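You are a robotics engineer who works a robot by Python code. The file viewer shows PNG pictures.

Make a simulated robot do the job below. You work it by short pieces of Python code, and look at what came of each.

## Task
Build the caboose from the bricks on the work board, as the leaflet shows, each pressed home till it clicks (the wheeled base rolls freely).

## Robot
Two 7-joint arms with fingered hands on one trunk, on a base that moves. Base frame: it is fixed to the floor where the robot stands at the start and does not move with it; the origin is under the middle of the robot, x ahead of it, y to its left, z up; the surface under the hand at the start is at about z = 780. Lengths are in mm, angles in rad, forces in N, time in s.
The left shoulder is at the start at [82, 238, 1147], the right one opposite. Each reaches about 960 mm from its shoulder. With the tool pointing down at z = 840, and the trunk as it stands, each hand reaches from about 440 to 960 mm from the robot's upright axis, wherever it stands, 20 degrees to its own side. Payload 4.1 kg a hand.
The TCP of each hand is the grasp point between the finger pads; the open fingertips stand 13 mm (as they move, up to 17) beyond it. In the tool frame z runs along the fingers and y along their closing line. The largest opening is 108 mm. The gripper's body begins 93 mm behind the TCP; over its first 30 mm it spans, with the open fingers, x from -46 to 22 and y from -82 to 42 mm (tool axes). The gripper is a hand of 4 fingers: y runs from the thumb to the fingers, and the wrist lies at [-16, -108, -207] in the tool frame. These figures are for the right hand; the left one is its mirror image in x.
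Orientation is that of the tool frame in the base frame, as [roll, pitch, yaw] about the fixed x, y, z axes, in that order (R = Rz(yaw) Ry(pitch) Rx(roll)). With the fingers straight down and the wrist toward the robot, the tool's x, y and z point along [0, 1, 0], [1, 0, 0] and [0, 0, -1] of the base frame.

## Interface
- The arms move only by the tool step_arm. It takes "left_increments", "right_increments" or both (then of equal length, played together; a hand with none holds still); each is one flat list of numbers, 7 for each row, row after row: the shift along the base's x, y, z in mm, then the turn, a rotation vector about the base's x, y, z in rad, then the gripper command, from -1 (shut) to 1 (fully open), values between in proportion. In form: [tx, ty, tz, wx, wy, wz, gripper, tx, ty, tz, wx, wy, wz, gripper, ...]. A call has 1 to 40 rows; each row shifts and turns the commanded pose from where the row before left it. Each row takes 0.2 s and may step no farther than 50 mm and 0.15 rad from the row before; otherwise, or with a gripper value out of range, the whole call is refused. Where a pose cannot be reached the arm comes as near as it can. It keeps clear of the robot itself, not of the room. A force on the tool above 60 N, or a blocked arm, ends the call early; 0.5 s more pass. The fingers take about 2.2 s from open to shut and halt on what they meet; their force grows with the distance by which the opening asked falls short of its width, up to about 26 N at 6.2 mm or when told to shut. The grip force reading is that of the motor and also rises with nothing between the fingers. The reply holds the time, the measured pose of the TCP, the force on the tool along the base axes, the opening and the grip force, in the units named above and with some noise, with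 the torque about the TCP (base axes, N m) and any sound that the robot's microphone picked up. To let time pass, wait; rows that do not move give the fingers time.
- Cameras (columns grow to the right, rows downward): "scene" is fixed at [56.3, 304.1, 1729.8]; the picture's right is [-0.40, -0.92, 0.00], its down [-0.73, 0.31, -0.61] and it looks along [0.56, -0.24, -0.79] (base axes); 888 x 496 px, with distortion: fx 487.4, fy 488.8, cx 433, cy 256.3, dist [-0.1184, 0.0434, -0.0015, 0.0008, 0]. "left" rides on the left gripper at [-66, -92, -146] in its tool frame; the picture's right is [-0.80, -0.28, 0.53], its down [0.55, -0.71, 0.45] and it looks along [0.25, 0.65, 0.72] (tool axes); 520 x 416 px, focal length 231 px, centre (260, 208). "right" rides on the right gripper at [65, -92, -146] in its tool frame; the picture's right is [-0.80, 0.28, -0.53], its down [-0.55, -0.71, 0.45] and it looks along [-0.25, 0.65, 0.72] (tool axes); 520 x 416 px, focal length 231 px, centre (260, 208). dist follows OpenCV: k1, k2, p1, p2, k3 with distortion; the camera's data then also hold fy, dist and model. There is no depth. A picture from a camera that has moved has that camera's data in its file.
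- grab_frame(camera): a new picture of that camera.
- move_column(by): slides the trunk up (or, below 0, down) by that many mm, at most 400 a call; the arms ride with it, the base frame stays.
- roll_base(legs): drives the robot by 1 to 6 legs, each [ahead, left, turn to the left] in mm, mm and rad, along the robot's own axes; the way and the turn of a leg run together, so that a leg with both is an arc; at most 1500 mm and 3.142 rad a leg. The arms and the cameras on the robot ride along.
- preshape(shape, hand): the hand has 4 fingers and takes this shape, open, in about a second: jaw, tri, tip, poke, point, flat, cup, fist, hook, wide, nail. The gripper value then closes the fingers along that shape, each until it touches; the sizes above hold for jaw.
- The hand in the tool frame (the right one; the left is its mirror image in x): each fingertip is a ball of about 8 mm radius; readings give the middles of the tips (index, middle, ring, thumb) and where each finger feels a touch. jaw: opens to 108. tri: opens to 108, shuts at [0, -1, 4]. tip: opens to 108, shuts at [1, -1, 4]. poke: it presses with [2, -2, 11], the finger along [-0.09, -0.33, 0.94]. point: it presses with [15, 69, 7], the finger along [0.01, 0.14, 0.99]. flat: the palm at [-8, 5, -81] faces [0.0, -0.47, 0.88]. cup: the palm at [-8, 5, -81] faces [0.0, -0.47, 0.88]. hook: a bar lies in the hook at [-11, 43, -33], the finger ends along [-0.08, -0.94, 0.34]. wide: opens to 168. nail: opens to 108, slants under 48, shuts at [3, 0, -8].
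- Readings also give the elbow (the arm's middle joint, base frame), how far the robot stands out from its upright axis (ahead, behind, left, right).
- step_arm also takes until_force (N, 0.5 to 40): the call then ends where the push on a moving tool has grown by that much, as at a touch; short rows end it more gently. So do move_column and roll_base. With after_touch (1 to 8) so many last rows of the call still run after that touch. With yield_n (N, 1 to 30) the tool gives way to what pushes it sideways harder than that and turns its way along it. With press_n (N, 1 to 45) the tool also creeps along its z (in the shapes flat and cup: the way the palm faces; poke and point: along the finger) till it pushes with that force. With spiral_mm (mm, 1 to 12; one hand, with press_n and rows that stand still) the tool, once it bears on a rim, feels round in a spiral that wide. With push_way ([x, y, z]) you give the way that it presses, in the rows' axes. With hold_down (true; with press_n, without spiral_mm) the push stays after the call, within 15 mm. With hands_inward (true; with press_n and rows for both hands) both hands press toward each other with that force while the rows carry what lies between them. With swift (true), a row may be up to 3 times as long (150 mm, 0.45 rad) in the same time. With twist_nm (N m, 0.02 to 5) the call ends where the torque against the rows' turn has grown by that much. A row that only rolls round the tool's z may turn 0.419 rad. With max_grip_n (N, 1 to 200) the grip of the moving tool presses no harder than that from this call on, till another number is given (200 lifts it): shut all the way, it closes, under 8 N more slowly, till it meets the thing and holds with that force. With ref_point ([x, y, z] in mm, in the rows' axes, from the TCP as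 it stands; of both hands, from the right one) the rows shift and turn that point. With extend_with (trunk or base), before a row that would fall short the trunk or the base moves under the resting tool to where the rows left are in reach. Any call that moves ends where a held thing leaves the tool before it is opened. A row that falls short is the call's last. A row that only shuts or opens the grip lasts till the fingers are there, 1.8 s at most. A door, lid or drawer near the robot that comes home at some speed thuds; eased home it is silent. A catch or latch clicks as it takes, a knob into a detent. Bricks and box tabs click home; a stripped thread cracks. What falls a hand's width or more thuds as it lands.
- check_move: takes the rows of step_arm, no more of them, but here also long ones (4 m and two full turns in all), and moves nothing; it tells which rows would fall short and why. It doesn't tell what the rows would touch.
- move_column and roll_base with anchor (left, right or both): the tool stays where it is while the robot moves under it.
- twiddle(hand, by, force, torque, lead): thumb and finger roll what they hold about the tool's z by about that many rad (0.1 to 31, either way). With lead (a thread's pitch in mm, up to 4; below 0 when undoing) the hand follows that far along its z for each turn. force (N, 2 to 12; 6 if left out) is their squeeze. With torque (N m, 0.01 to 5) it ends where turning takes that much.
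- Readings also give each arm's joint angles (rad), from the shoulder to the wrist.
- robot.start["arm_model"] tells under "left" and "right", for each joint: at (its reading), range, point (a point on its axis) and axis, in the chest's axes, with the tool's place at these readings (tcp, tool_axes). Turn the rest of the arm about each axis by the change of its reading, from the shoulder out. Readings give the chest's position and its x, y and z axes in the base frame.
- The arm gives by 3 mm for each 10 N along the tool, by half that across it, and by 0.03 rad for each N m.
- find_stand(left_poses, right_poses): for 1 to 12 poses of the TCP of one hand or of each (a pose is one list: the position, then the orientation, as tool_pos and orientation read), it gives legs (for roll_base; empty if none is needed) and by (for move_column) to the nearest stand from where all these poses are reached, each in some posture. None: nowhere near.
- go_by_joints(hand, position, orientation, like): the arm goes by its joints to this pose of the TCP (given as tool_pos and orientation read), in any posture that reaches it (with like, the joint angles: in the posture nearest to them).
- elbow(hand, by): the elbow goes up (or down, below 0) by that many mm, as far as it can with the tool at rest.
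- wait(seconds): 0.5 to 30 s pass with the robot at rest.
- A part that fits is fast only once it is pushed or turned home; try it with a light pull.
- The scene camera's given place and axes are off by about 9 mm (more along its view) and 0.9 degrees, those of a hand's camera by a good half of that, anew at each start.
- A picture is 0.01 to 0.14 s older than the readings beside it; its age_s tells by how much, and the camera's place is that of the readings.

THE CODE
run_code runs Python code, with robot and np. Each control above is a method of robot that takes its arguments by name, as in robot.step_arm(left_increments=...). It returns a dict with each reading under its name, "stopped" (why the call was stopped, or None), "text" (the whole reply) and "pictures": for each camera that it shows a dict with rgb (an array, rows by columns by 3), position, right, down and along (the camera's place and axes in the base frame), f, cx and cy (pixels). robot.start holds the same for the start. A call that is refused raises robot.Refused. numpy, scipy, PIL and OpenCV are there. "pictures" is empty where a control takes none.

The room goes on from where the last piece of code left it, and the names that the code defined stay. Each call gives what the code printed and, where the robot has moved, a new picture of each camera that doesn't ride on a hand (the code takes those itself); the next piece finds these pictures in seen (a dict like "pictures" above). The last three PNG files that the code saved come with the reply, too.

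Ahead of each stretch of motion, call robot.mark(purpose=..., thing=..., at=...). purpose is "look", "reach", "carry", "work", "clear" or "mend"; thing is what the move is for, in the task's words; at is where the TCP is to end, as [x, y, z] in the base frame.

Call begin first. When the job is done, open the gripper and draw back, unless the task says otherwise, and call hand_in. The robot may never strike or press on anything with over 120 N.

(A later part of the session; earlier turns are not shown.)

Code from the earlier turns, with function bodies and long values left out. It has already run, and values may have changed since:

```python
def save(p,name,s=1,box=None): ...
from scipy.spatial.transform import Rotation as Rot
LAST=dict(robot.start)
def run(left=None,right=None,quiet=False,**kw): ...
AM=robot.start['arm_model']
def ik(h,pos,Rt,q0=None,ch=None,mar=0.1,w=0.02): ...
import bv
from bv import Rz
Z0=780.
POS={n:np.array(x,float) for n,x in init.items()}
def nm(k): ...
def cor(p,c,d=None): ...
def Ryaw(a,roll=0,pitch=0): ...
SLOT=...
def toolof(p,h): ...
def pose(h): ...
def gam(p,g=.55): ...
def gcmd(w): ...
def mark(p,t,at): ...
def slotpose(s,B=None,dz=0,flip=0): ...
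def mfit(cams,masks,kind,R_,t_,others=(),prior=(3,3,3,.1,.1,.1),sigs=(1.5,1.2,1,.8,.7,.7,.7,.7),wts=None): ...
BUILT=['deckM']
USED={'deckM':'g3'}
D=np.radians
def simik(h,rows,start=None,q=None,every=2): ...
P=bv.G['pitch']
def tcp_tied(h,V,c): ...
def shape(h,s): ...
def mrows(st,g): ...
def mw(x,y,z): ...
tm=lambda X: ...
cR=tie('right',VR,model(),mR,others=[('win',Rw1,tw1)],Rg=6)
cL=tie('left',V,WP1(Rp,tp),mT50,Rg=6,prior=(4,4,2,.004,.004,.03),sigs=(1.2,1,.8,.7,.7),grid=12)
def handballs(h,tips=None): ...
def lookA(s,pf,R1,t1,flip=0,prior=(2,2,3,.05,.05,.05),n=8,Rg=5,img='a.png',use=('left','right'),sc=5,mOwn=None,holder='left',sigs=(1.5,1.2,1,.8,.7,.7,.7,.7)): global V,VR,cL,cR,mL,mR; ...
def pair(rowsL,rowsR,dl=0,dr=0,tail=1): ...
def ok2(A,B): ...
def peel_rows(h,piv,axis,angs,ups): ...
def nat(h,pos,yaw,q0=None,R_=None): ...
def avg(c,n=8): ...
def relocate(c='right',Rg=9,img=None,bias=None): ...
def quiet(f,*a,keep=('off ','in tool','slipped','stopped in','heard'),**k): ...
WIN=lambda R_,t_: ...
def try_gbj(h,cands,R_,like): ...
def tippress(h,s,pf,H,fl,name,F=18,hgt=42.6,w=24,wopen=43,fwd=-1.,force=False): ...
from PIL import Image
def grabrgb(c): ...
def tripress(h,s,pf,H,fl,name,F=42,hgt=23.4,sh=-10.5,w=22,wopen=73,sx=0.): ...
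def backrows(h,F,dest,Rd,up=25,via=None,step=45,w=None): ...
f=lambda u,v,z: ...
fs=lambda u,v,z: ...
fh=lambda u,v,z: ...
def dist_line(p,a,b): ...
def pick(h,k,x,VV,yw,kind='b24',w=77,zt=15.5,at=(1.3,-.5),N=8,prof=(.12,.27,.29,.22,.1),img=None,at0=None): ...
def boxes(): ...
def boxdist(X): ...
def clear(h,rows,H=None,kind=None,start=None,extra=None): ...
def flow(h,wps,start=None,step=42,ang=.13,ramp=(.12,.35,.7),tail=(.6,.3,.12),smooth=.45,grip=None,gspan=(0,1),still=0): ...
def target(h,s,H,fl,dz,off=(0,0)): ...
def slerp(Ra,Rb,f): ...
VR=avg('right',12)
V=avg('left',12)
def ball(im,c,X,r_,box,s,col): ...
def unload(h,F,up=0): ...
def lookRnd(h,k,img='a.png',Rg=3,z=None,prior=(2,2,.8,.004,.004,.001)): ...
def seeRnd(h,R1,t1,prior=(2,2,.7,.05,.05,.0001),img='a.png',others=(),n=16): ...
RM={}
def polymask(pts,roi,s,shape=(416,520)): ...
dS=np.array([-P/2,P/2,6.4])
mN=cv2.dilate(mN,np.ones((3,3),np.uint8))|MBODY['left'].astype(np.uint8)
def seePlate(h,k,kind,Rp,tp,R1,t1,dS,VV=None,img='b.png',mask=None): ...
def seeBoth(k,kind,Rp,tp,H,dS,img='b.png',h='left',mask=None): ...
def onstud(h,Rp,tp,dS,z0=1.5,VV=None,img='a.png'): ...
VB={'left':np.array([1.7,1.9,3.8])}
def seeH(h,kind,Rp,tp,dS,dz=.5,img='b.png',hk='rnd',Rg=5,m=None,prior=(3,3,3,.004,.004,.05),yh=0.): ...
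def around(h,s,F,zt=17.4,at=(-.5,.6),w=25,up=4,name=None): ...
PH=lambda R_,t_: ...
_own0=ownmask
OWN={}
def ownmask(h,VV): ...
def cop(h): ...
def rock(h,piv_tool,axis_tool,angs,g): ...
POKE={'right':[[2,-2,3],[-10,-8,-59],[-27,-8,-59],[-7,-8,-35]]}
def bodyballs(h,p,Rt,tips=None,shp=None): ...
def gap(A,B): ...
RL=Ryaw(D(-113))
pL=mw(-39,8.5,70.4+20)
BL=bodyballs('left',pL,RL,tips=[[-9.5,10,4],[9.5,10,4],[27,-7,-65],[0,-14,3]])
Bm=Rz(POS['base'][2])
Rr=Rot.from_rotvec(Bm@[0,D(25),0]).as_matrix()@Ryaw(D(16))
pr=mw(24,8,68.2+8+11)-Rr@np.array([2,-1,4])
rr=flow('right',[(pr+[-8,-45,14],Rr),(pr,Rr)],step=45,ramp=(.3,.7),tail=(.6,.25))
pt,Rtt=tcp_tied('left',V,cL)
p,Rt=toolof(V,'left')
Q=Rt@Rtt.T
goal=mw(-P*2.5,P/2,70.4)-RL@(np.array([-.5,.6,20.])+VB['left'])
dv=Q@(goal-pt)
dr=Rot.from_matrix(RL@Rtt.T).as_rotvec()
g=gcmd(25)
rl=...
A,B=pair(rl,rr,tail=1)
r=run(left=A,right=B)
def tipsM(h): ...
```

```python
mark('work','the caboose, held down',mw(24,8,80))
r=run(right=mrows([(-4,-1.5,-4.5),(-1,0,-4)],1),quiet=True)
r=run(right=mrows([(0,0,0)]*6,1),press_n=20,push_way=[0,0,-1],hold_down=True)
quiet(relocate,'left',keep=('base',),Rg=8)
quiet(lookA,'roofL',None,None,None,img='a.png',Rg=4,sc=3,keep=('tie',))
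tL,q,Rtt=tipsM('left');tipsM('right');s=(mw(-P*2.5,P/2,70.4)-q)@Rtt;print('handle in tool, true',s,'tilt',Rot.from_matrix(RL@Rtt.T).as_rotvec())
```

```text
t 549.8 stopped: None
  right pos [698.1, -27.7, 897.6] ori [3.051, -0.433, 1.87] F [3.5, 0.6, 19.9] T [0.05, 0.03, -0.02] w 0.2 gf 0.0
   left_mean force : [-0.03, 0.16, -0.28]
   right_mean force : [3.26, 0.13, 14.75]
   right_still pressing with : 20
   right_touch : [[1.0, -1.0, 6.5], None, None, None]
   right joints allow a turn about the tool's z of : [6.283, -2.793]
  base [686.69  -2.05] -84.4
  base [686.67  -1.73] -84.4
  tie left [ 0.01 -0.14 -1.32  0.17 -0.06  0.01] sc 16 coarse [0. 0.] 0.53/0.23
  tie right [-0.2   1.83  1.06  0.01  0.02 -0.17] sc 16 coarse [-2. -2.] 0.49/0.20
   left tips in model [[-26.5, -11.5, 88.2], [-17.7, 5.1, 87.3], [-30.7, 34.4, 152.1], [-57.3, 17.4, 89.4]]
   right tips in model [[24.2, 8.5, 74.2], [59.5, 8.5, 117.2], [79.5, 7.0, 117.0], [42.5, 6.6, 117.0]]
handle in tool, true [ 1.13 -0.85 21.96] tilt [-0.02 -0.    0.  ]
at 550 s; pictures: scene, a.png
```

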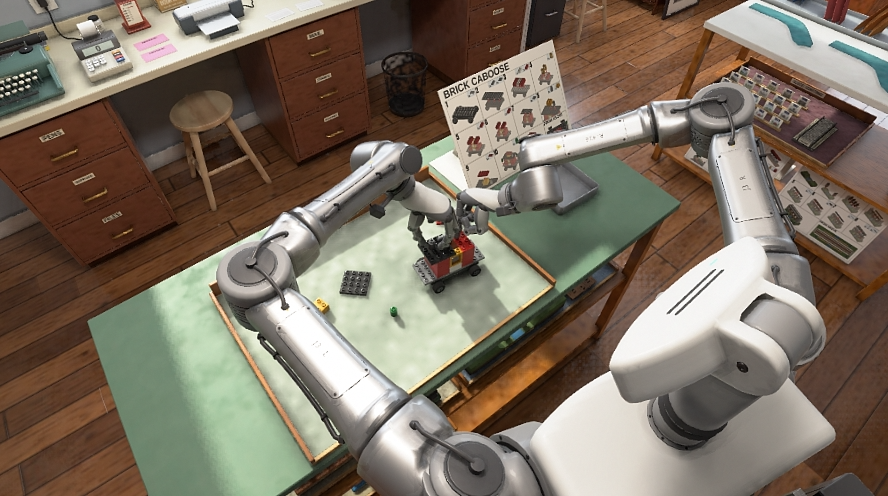

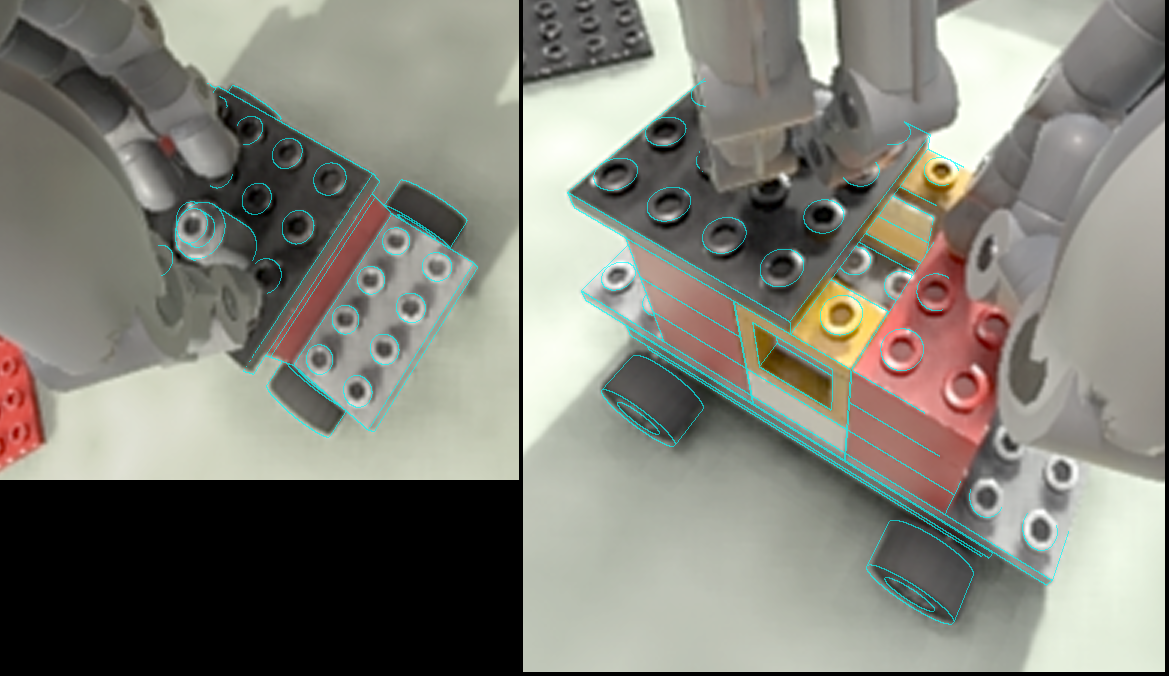

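```python
p,Rt=pose('left');dv=Rt@(s-[-.5,.4,17.6]);dr=Rot.from_matrix(RL@Rtt.T).as_rotvec()
mark('reach','grey round brick (chimney)',p+dv)
r=run(left=[np.r_[dv*.65,dr*.6,gcmd(23)],np.r_[dv*.35,dr*.4,gcmd(21)],[0,0,0,0,0,0,gcmd(21)]],max_grip_n=7,quiet=True)
Rp,tp=slotpose('roofL');Rp,tp,s,VV=seeH('left','p44',Rp,tp,dS,dz=0,Rg=3,img=None)
if np.abs(s-[-.5,.4,17.6]).max()<2.2:
    p,Rt=pose('left');dv=Rt@(s-[-.5,.4,17.6])*.8
    r=run(left=[np.r_[dv,0,0,0,gcmd(21)],[0,0,0,0,0,0,-1],[0,0,0,0,0,0,-1]],max_grip_n=7);print(r['left_fingertips'])
    Rp,tp,s,VV=seeH('left','p44',Rp,tp,dS,dz=0,m=mN&RM['left'],Rg=3)
```

```text
plate [682.5  29.5 885.1] [ -0.1  -0.  -84.7] stud in tool (free) [ 1.2   2.23 21.93] true [-0.5   0.33 18.13] coarse [ 1. -1.]
t 552.4 stopped: None
  left pos [690.8, 40.8, 914.9] ori [-3.135, 0.006, -0.404] F [-0.6, -0.5, -0.1] T [0.01, 0.05, 0.01] w 8.9 gf 5.0
   left_mean force : [-0.06, -0.36, 0.46]
   left_touch : [[-6.3, 7.2, 3.9], [4.5, 6.8, 3.8], None, [0.0, -7.1, 3.0]]
   right_mean force : [1.21, 0.67, 20.81]
   right_still pressing with : 20
   right_touch : [[0.1, -0.3, 9.2], None, None, None]
   left joints allow a turn about the tool's z of : [2.269, -2.967]
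[[-10.2, 11.0, 4.2], [8.8, 10.7, 4.3], [28.0, -7.5, -63.3], [-0.4, -13.3, 3.1]]
  plate [682.4  29.3 884.6] [ -0.5   0.  -84.6] stud in tool (free) [ 0.95  2.49 22.27] true [-0.75  0.59 18.47] coarse [0. 0.]
at 552 s; pictures: scene, b.png
```

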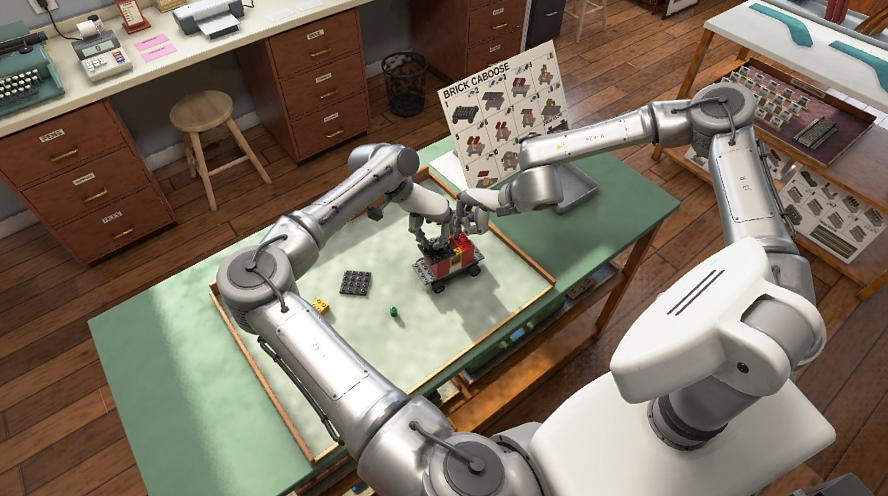

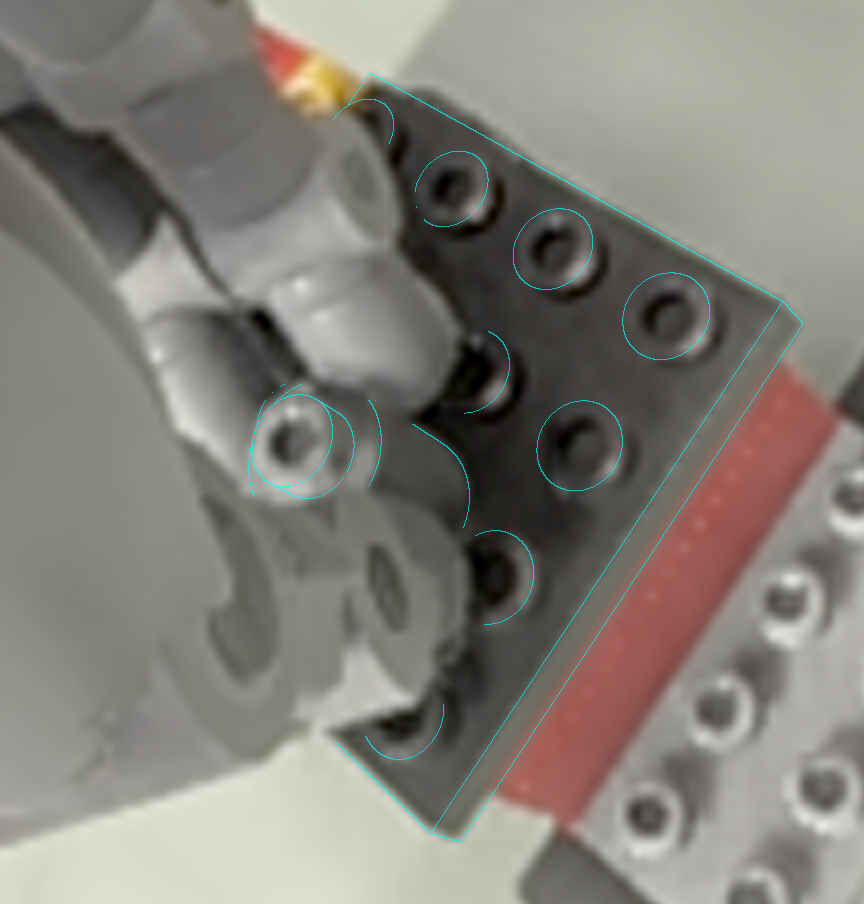

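```python
p,Rt=pose('left');piv=p+Rt@[-.5,-7.5,18]
mark('work','grey round brick (chimney), off the roof plate',p+[0,0,8])
rows=peel_rows('left',piv,-Rt[:,0],[.04,.045,.045,.04],[.7,.8,.9,1.]);print(rows.round(2))
r=run(left=rows,until_force=7);print(r['left_fingertips'])
VV=avg('left',12);save(gam(VV,.55),'l.png',8,(225,205,330,310));VR=avg('right',8);save(gam(VR,.7),'r.png',7,(120,190,280,320))
```

```text
[[ 0.28  0.67  0.99 -0.04  0.02  0.   -1.  ]
 [ 0.32  0.76  1.09 -0.04  0.02  0.   -1.  ]
 [ 0.33  0.77  1.15 -0.04  0.02  0.   -1.  ]
 [ 0.3   0.7   1.19 -0.04  0.02  0.   -1.  ]]
t 554.4 stopped: None
  left pos [691.4, 44.0, 918.5] ori [2.978, 0.003, -0.406] F [0.1, 0.4, -0.8] T [0.01, 0.0, -0.03] w 8.4 gf 7.4
   left_touch : [[-6.7, 6.6, 3.9], [4.6, 7.1, 4.1], None, [0.2, -5.8, 2.6]]
   right_still pressing with : 20
   right_touch : [[-0.2, 1.1, 8.2], None, None, None]
   left joints allow a turn about the tool's z of : [2.094, -0.873]
   heard : pop
[[-10.2, 11.0, 4.2], [8.8, 10.7, 4.3], [27.2, -5.1, -71.3], [-0.4, -13.3, 3.1]]
at 554 s; pictures: scene, l.png, r.png
```

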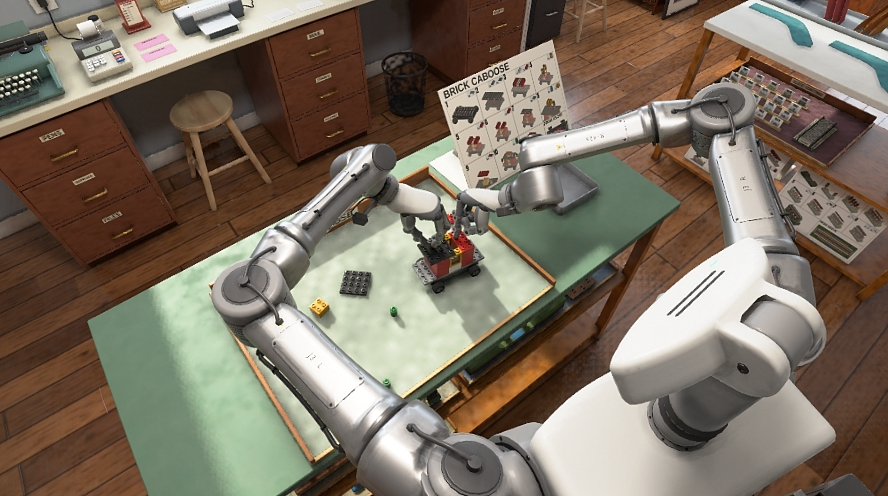

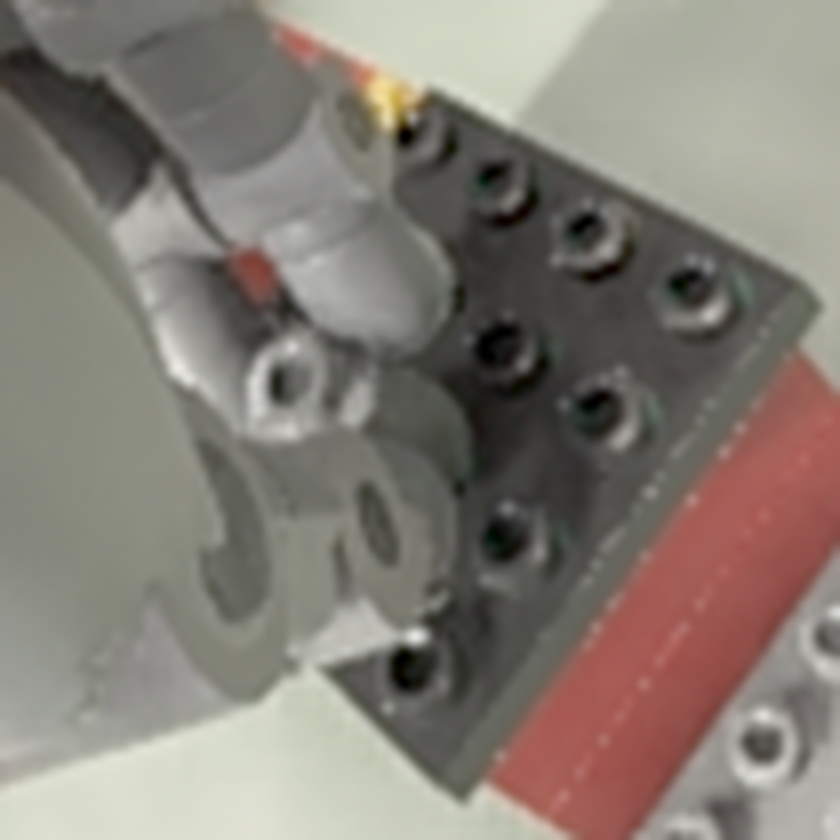

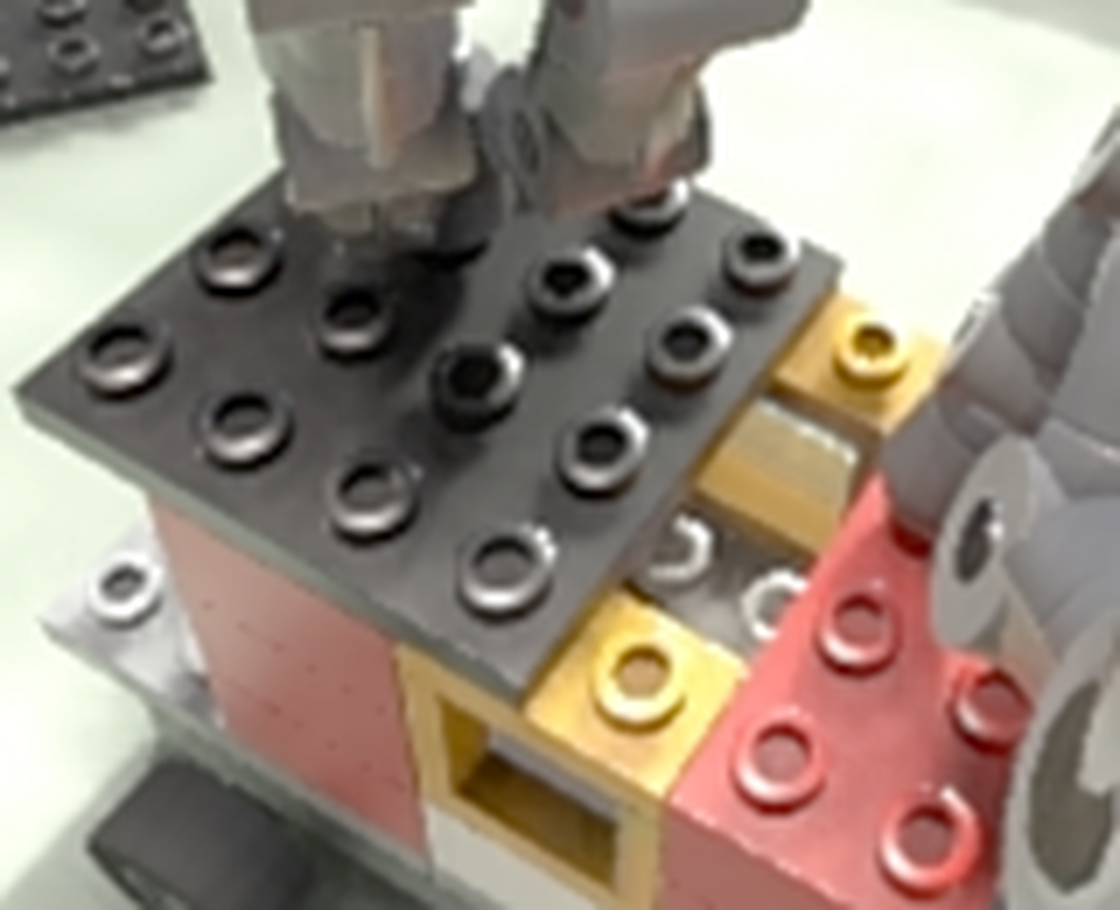

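```python
BUILT.remove('tmp')
mark('carry','grey round brick (chimney), onto the second roof plate',np.r_[POS['k1'][:2],826])
r=run(left=[[0,1,3,0,0,0,-1],[0,2,6,0,0,0,-1]],until_force=4);print(r['left_fingertips'])
p,Rt=pose('left');Hh=(np.diag([1.,-1,-1]),np.array([1.,2.4,22.]))
RND=lambda R_,t_:[('rnd',R_,t_)]
VV=avg('left',20);c=cor(VV,'left');p,Rt=toolof(VV,'left')
R1,t1=mfit([c],[RM['left']],'rnd',Rt@Hh[0],p+Rt@Hh[1],prior=(2,2,1,.12,.12,.0001),sigs=(1.5,1.2,1,.8,.7,.7,.7,.7,.7,.7))
print('in tool',(t1-p)@Rt,np.degrees(np.cross([0,0,-1],Rt.T@R1[:,2])[:2]))
u=bv.proj(c,t1+[0,0,10])[0].astype(int);roi=(u[0]-40,u[1]-40,u[0]+35,u[1]+35)
save(bv.tile([bv.overlay(gam(c,.6),[('rnd',R1,t1)],roi=roi,s=9),np.array(Image.fromarray(gam(c,.6)['rgb']).crop(roi).resize((675,675),Image.LANCZOS))]),'a.png')
for yw in (-148,-58): nat('left',np.r_[POS['k1'][:2],825],yw,q0=LAST['left_joint angles'])
```

```text
t 555.3 stopped: None
  left pos [691.1, 47.0, 928.5] ori [2.978, 0.003, -0.406] F [-0.1, 0.5, 0.6] T [0.0, -0.02, -0.04] w 8.4 gf 6.4
   left_touch : [[-5.7, 7.4, 4.1], [4.8, 6.5, 4.0], None, [0.6, -5.9, 3.2]]
   right_still pressing with : 20
   right_touch : [[0.0, 1.7, 7.9], None, None, None]
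   left joints allow a turn about the tool's z of : [2.094, -0.873]
[[-10.2, 11.0, 4.2], [8.8, 10.7, 4.3], [27.2, -5.1, -71.3], [-0.4, -13.3, 3.1]]
  mfit d [-0.89  1.27 -0.06  1.59  1.33  0.  ] sd [0.44 0.75 0.65 1.39 1.13 0.01] sc [16] last 0.51
in tool [-0.32  1.58 21.94] [ 0.93 -1.82]
left [738. 215. 825.] -148 ('0.28', array([ 1.32,  0.66, -1.27,  0.97,  2.09, -1.73, -2.01]))
left [738. 215. 825.] -58 ('0.74', array([ 1.09,  1.08, -1.24,  1.77,  1.51, -0.73, -0.15]))
at 555 s; pictures: scene, a.png
```

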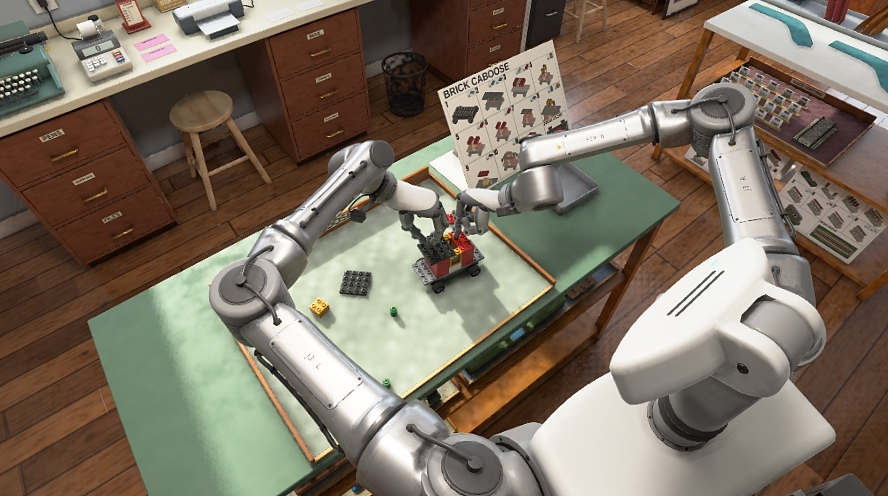

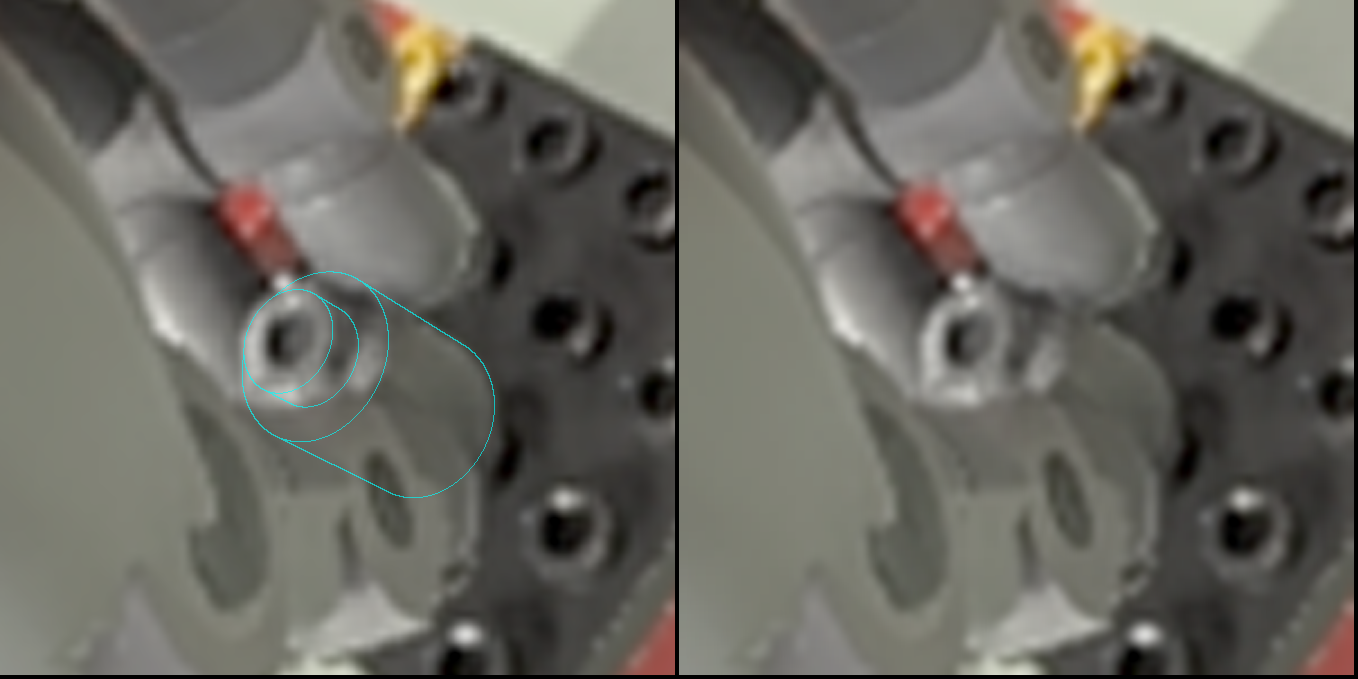

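```python
OWN['left']=(mN&RM['left']).astype(_own0('left',VV).dtype)
quiet(lookA,'roofL',None,None,None,img=None,Rg=4,n=20,keep=('tie',));OWN['left']=None
pt,Rtt=tcp_tied('left',V,cL);H=(Rt.T@R1,(t1-p)@Rt);ray=H[1]+[0,0,-10]-np.array([-66,-92,-146.]);ray/=ray[2]
u=bv.proj(cR,pt+Rtt@H[1]+[0,0,8])[0].astype(int);roi=(u[0]-35,u[1]-35,u[0]+35,u[1]+30)
ims=[bv.overlay(gam(cR,.55),[('rnd',Rtt@H[0],pt+Rtt@(H[1]+ray*dz))],roi=roi,s=8) for dz in (0,2)]
ims.append(np.array(Image.fromarray(gam(cR,.55)['rgb']).crop(roi).resize((560,520),Image.LANCZOS)));save(np.hstack(ims),'a.png')
```

```text
tie left [-1.77  0.72 -1.3   0.45  0.01 -0.23] sc 15 coarse [2. 0.] 0.55/0.21
  tie right [-1.85  4.08  1.21  0.09 -0.11 -0.25] sc 17 coarse [-4. -2.] 0.25/0.12
at 555 s; pictures: a.png
```

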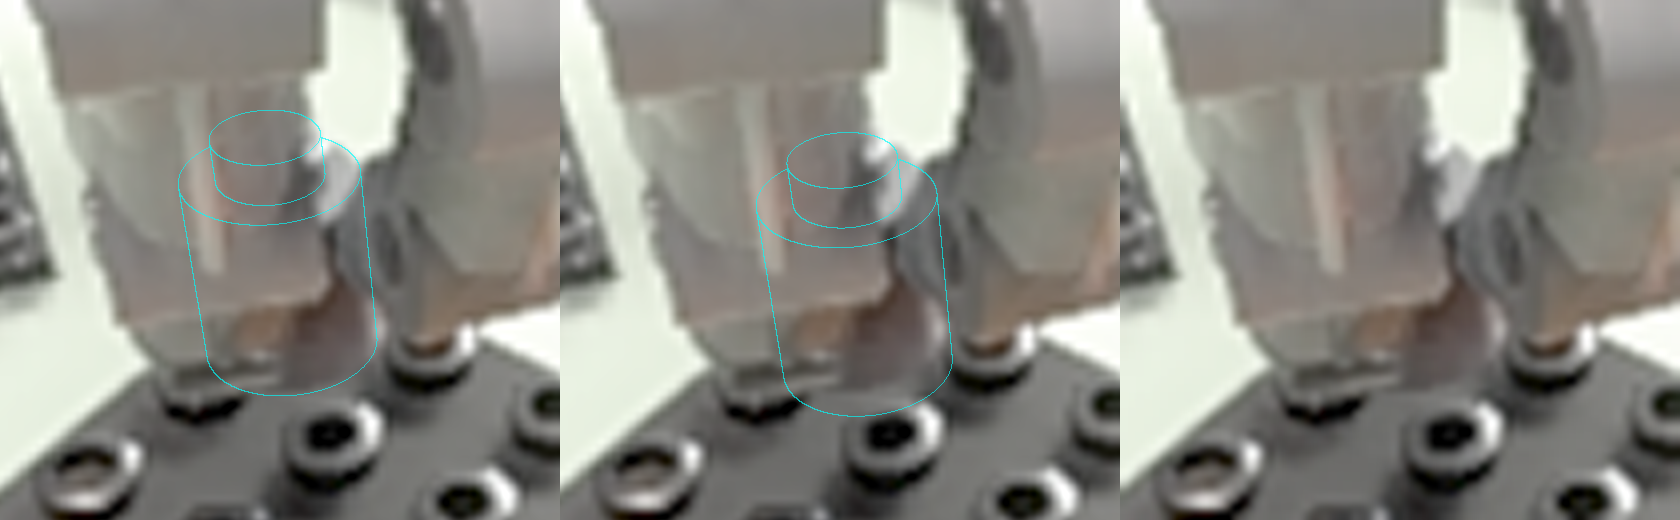

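```python
def camat(h,p,Rt):
    V0=VR if h=='right' else V;c=dict(cor(V0,h));p0,R0_=toolof(V0,h);Q=Rt@R0_.T
    c['position']=p+Q@(c['position']-p0)
    for k in('right','down','along'): c[k]=Q@c[k]
    return c
p2,R2=pose('right');print(tm(p2))
keypts=[mw(64,-32,70),mw(64,32,70),mw(-64,-32,70),mw(0,0,100),mw(32,16,100),mw(80,-32,6),mw(80,32,6),np.r_[POS['k1'][:2],800],np.r_[POS['rp'][:2],795]]
for dx,dy,dz in ((130,0,20),(160,0,25),(160,20,25),(190,10,25)):
    pv=p2+Bm@[dx,dy,dz];c=camat('right',pv,R2);U=bv.proj(c,np.array(keypts));m=_own0('right',VR)
    a,Ra=mw(40,-8,70.4+18+10),Ryaw(D(-112));
    print((dx,dy,dz),tm(c['position']).round(),[(int(u),int(v),'x' if 0<=v<416 and 0<=u<520 and m[int(v),int(u)] else '') for u,v in U],'gap %.0f'%gap(bodyballs('left',a,Ra),bodyballs('right',pv,R2)))
```

```text
[24.89  7.46 77.16]
(130, 0, 20) [173. -89. 242.] [(130, 261, ''), (183, 212, ''), (18, 196, ''), (94, 179, ''), (138, 184, ''), (158, 305, ''), (198, 256, ''), (62, 166, ''), (239, 218, '')] gap 61
(160, 0, 25) [203. -89. 247.] [(103, 248, ''), (159, 203, ''), (0, 187, ''), (70, 171, ''), (113, 176, ''), (134, 292, ''), (177, 247, ''), (50, 161, ''), (223, 212, '')] gap 86
(160, 20, 25) [203. -69. 247.] [(80, 267, ''), (144, 215, ''), (-27, 199, ''), (46, 182, ''), (93, 187, ''), (117, 310, ''), (165, 259, ''), (37, 167, ''), (216, 220, '')] gap 90
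(190, 10, 25) [233. -79. 247.] [(64, 241, ''), (128, 197, ''), (-34, 180, ''), (34, 163, ''), (78, 169, ''), (103, 286, ''), (151, 242, ''), (31, 157, ''), (203, 208, '')] gap 116
at 555 s; pictures: none, as the robot has not moved
```

```python
pv=p2+Bm@[140,0,22];viewR=(pv,R2)
rr=np.vstack([[[0,0,8,0,0,0,1],[0,0,9,0,0,0,1]],flow('right',[(p2+Bm@[25,0,20],R2),(pv,R2)],start=(p2+[0,0,6],R2),step=42,ramp=(.4,.8),tail=(.6,.25))])
Rp,tp=Rz(POS['k1'][2]+np.pi/2),np.r_[POS['k1'][:2],Z0];dS=np.array([P/2,-P/2,6.4]);print(np.degrees(POS['k1'][2]))
p,Rt=pose('left');Rn=Ryaw(POS['k1'][2]+np.pi/2-D(29));tgt=tp+Rp@dS+[0,0,9.5]-Rn@H[1]
rl=flow('left',[(p+[2,35,6],Rt),((p+tgt)/2+[0,12,28],slerp(Rt,Rn,.6)),(tgt+[-2,-5,18],Rn),(tgt,Rn)],step=30,ramp=(.2,.55),tail=(.6,.3,.12))
clear('left',rl,H,'rnd');A,B=pair(rl,rr,tail=1);print(len(A),ok2(A,B));simik('left',rl,every=0)
mark('carry','grey round brick (chimney), onto the second roof plate',tgt-[0,0,9])
r=run(left=A,right=B);print(r['left_fingertips']);assert not r['stopped']
Rp,tp,H2,e,ray=seeBoth('k1','p44',Rp,tp,H,dS)
VR=avg('right',12);save(gam(VR,.7),'r.png',4,(0,60,260,320))
```

```text
-119.84881897077395
  clearance piece [10, 11, 14, 18, 27, 39, 52, 66, 74, 89, 105, 112, 116]
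  clearance hand  [17, 19, 23, 24, 27, 33, 39, 46, 60, 77, 88, 92, 94]
14 every row is in reach

  end q [ 1.33  1.09 -1.58  1.76  1.65 -0.54 -0.16] margin 0.75 max step 0.18
t 558.9 stopped: None
  left pos [740.1, 206.2, 826.7] ori [-3.141, -0.003, 0.544] F [-0.5, -0.3, -0.6] T [-0.02, -0.01, 0.0] w 8.1 gf 6.6
  right pos [712.0, -166.9, 921.2] ori [3.061, -0.428, 1.868] F [-0.3, 0.3, 0.2] T [0.01, -0.01, -0.02] w 0.2 gf 0.0
   left_touch : [[-5.7, 7.1, 4.2], [5.0, 6.7, 3.2], None, [0.7, -6.4, 3.0]]
   left joints allow a turn about the tool's z of : [2.793, 0.0]
   right joints allow a turn about the tool's z of : [0.0, 0.0]
[[-10.2, 11.0, 4.2], [8.8, 10.7, 4.3], [27.2, -5.1, -71.3], [-0.4, -13.3, 3.1]]
  handle in tool [-0.35  1.38 21.94] tilt [ 2.1 -2.2] | stud in tool [ 0.2   3.31 31.53] plate yaw -29.6
  handle-stud (tool) [-0.55 -1.93 -9.58]  if at height 4.2: [1.55 1.15]  3.2: [1.94 1.73]  0: [3.19 3.56]
at 559 s; pictures: scene, b.png, r.png
```

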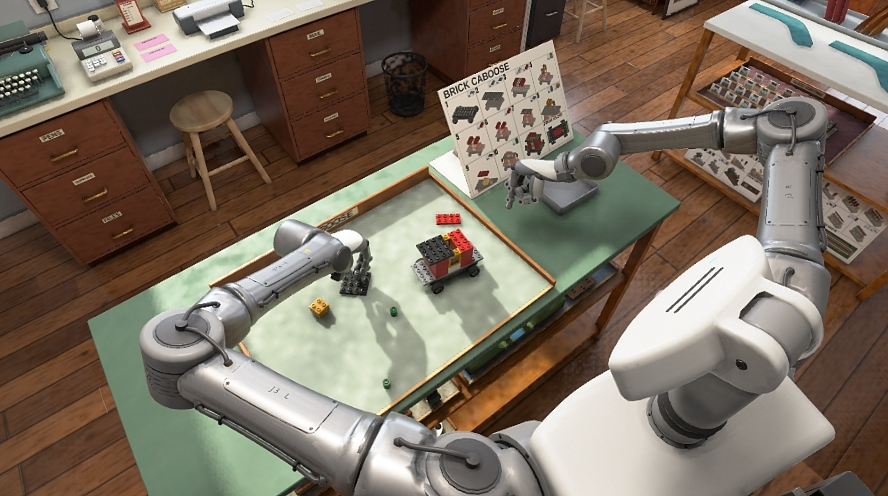

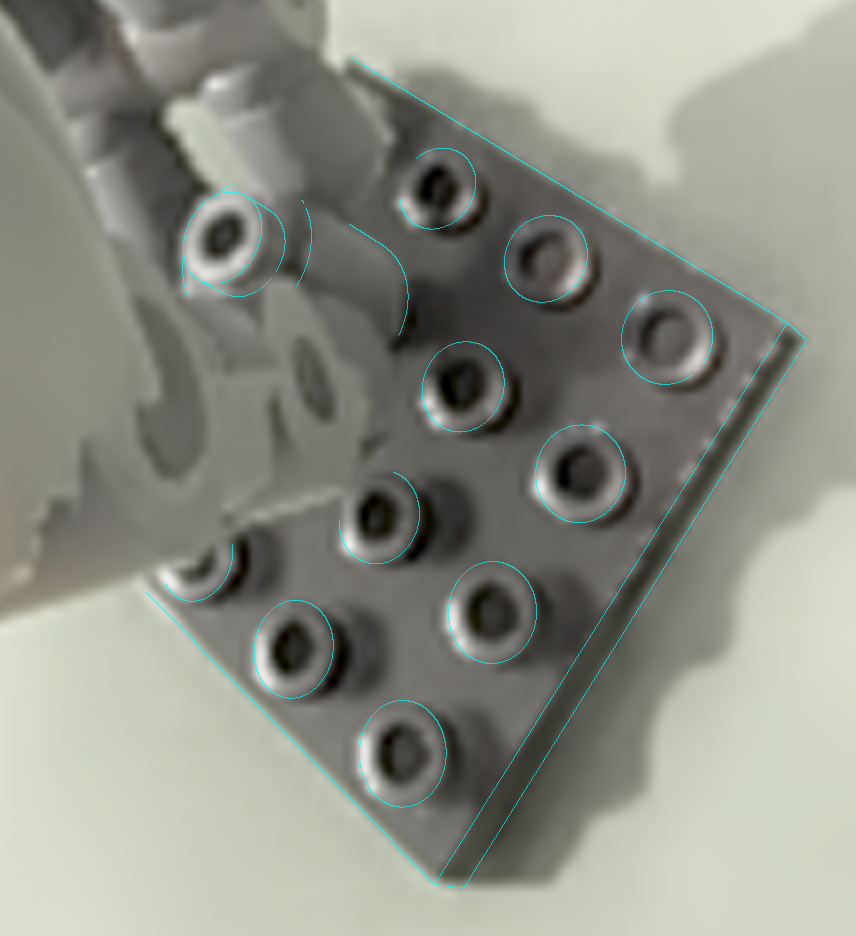

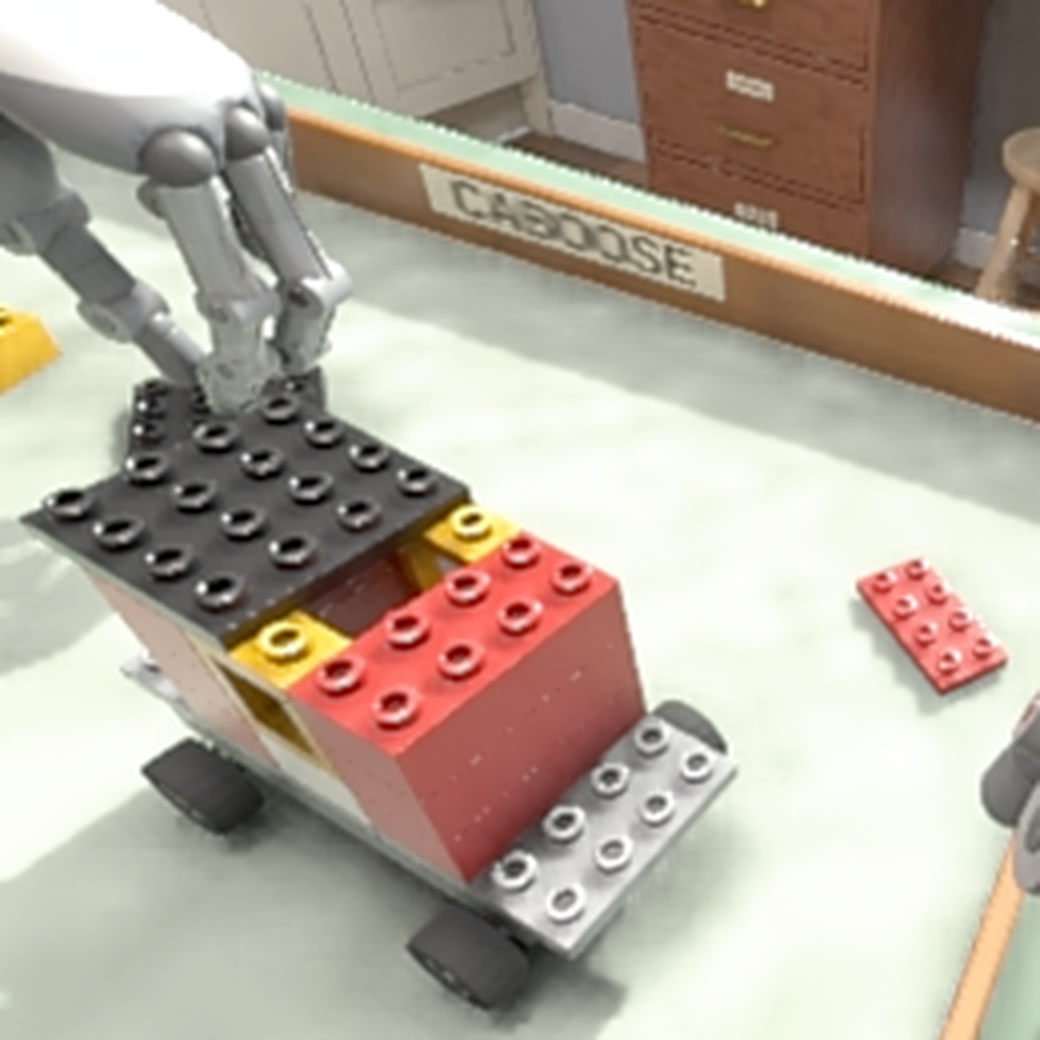

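```python
H=H2;p,Rt=pose('left');dr=Rt@np.radians([-1.8,1.0,0]);Q=Rot.from_rotvec(dr).as_matrix();b=Rt@H[1]
dv=Rt@[-e[0],-e[1],4.0]+b-Q@b
r=run(left=[np.r_[dv*[.7,.7,.55],dr*.6,-1],np.r_[dv*[.3,.3,.45],dr*.4,-1],[0,0,0,0,0,0,-1]],quiet=True)
Rp,tp,H2,e,ray=seeBoth('k1','p44',Rp,tp,H,dS);print(LAST['left_tool_pos'])
```

```text
handle in tool [-0.46  1.27 21.91] tilt [ 2.5 -2.7] | stud in tool [-0.12  1.15 28.34] plate yaw -29.5
  handle-stud (tool) [-0.34  0.12 -6.43]  if at height 4.2: [0.53 1.4 ]  3.2: [0.92 1.97]  0: [2.17 3.8 ]
[741.3, 206.0, 823.6]
at 560 s; pictures: scene, b.png
```

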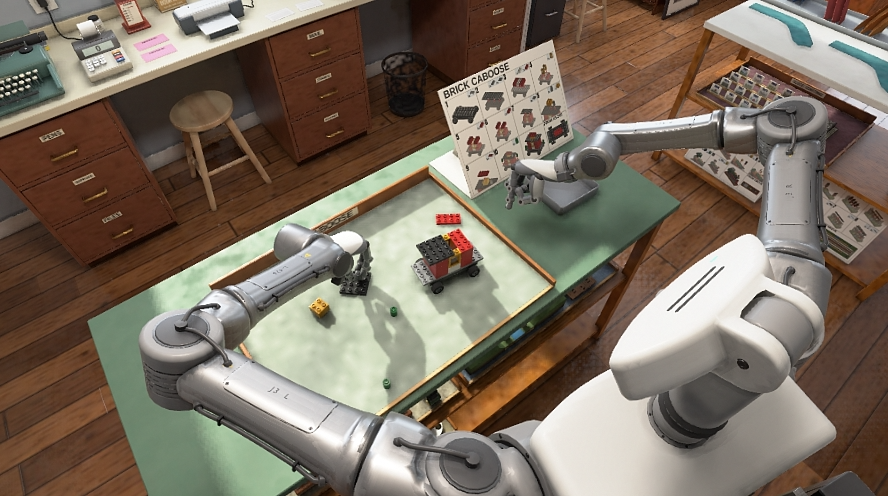

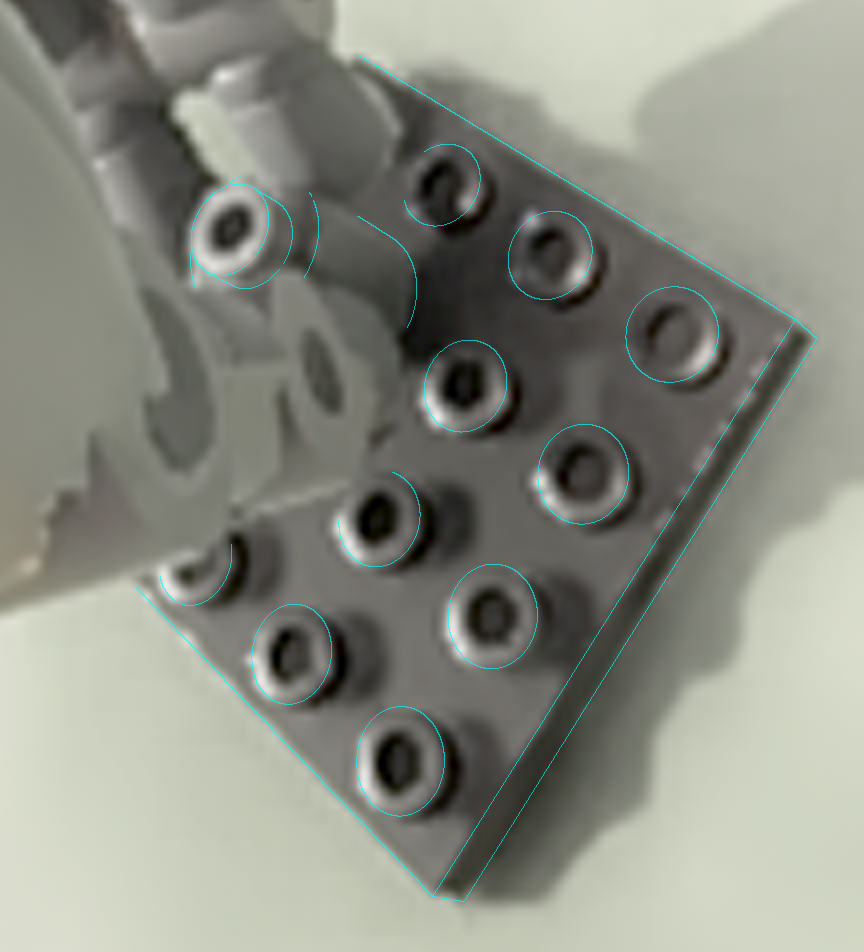

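```python
p,Rt=pose('left');dv=Rt@[.2,-.2,0]
mark('work','grey round brick (chimney), onto the second roof plate',p-[0,0,6])
r=run(left=[[dv[0],dv[1],-1.1,0,0,0,-1]]+[[0,0,-.9,0,0,0,-1]]*4,until_force=2.5,quiet=True);print(r['left_tool_pos'],r['left_wrist_force'],r['stopped'])
Rp,tp,H2,e,ray=seeBoth('k1','p44',Rp,tp,H,dS)
```

```text
[741.7, 204.2, 821.6] [0.3, -0.5, 0.5] stopped in row 5 (left hand): the force on the tool changed by as much as was asked; the commanded pose now lies on the row's line, as far along as the tool got
  handle in tool [-0.35  1.4  21.96] tilt [ 2.4 -2.6] | stud in tool [-0.22 -0.28 26.65] plate yaw -29.5
  handle-stud (tool) [-0.13  1.68 -4.69]  if at height 4.2: [0.06 1.96]  3.2: [0.46 2.53]  0: [1.71 4.37]
at 561 s; pictures: scene, b.png
```

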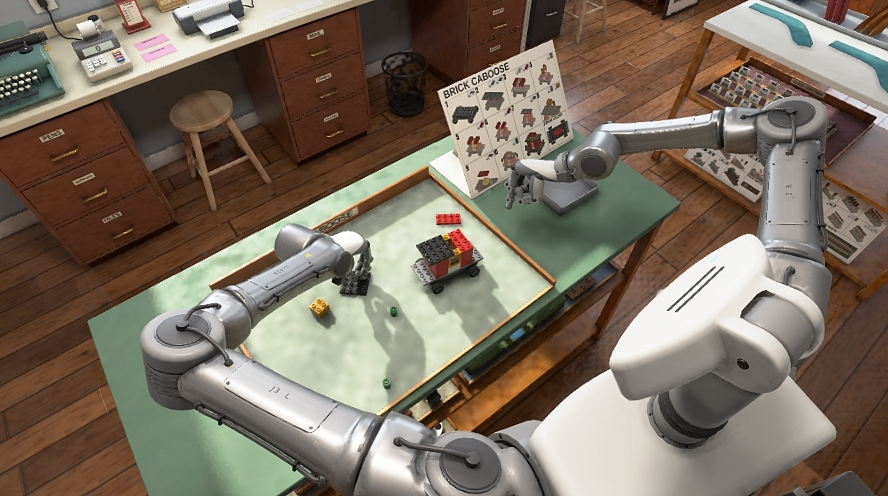

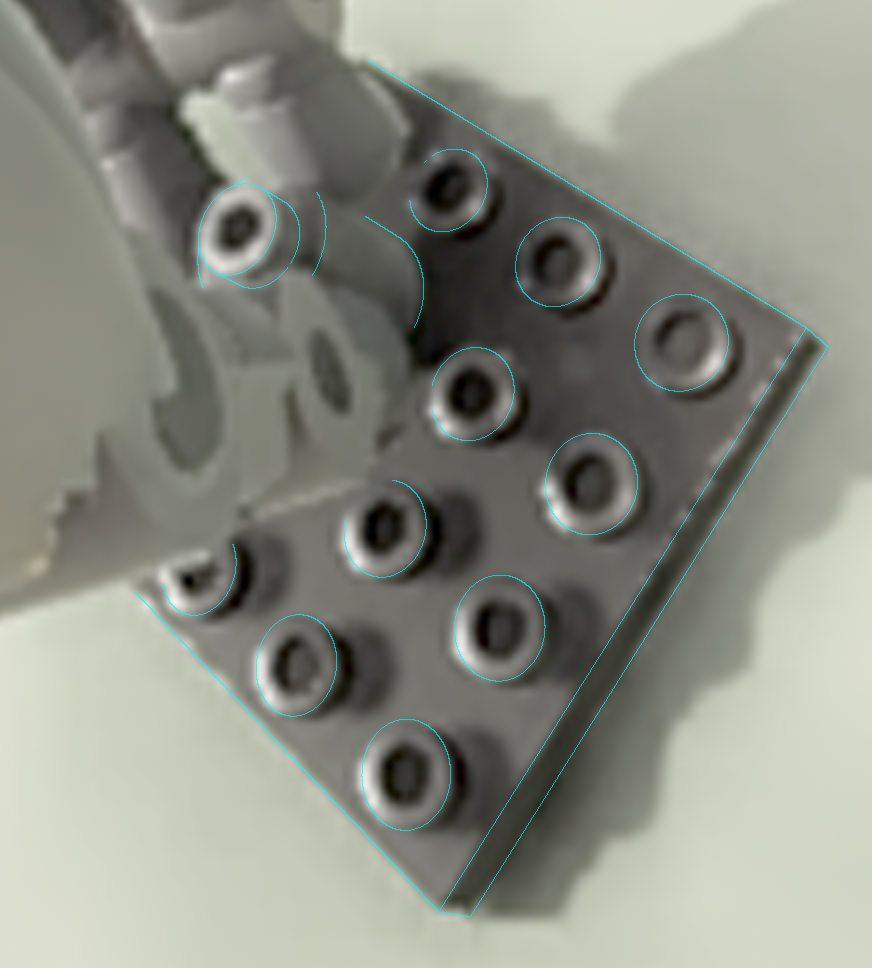

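```python
H=H2;p,Rt=pose('left');dv=Rt@[0,-1.9,0]
r=run(left=[[dv[0]*.5,dv[1]*.5,.6,0,0,0,-1],[dv[0]*.5,dv[1]*.5,0,0,0,0,-1],[0,0,0,0,0,0,-1]],quiet=True);print(r['left_tool_pos'],r['left_wrist_force'],r['stopped'])
Rp,tp,H2,e,ray=seeBoth('k1','p44',Rp,tp,H,dS)
```

```text
[741.9, 206.3, 820.7] [-1.0, 0.1, -0.1] None
  handle in tool [-0.31  1.05 21.87] tilt [ 2.9 -2.3] | stud in tool [ 0.2   1.28 26.24] plate yaw -29.6
  handle-stud (tool) [-0.51 -0.23 -4.38]  if at height 4.2: [-0.44 -0.13]  3.2: [-0.05  0.44]  0: [1.21 2.27]
at 562 s; pictures: scene, b.png
```

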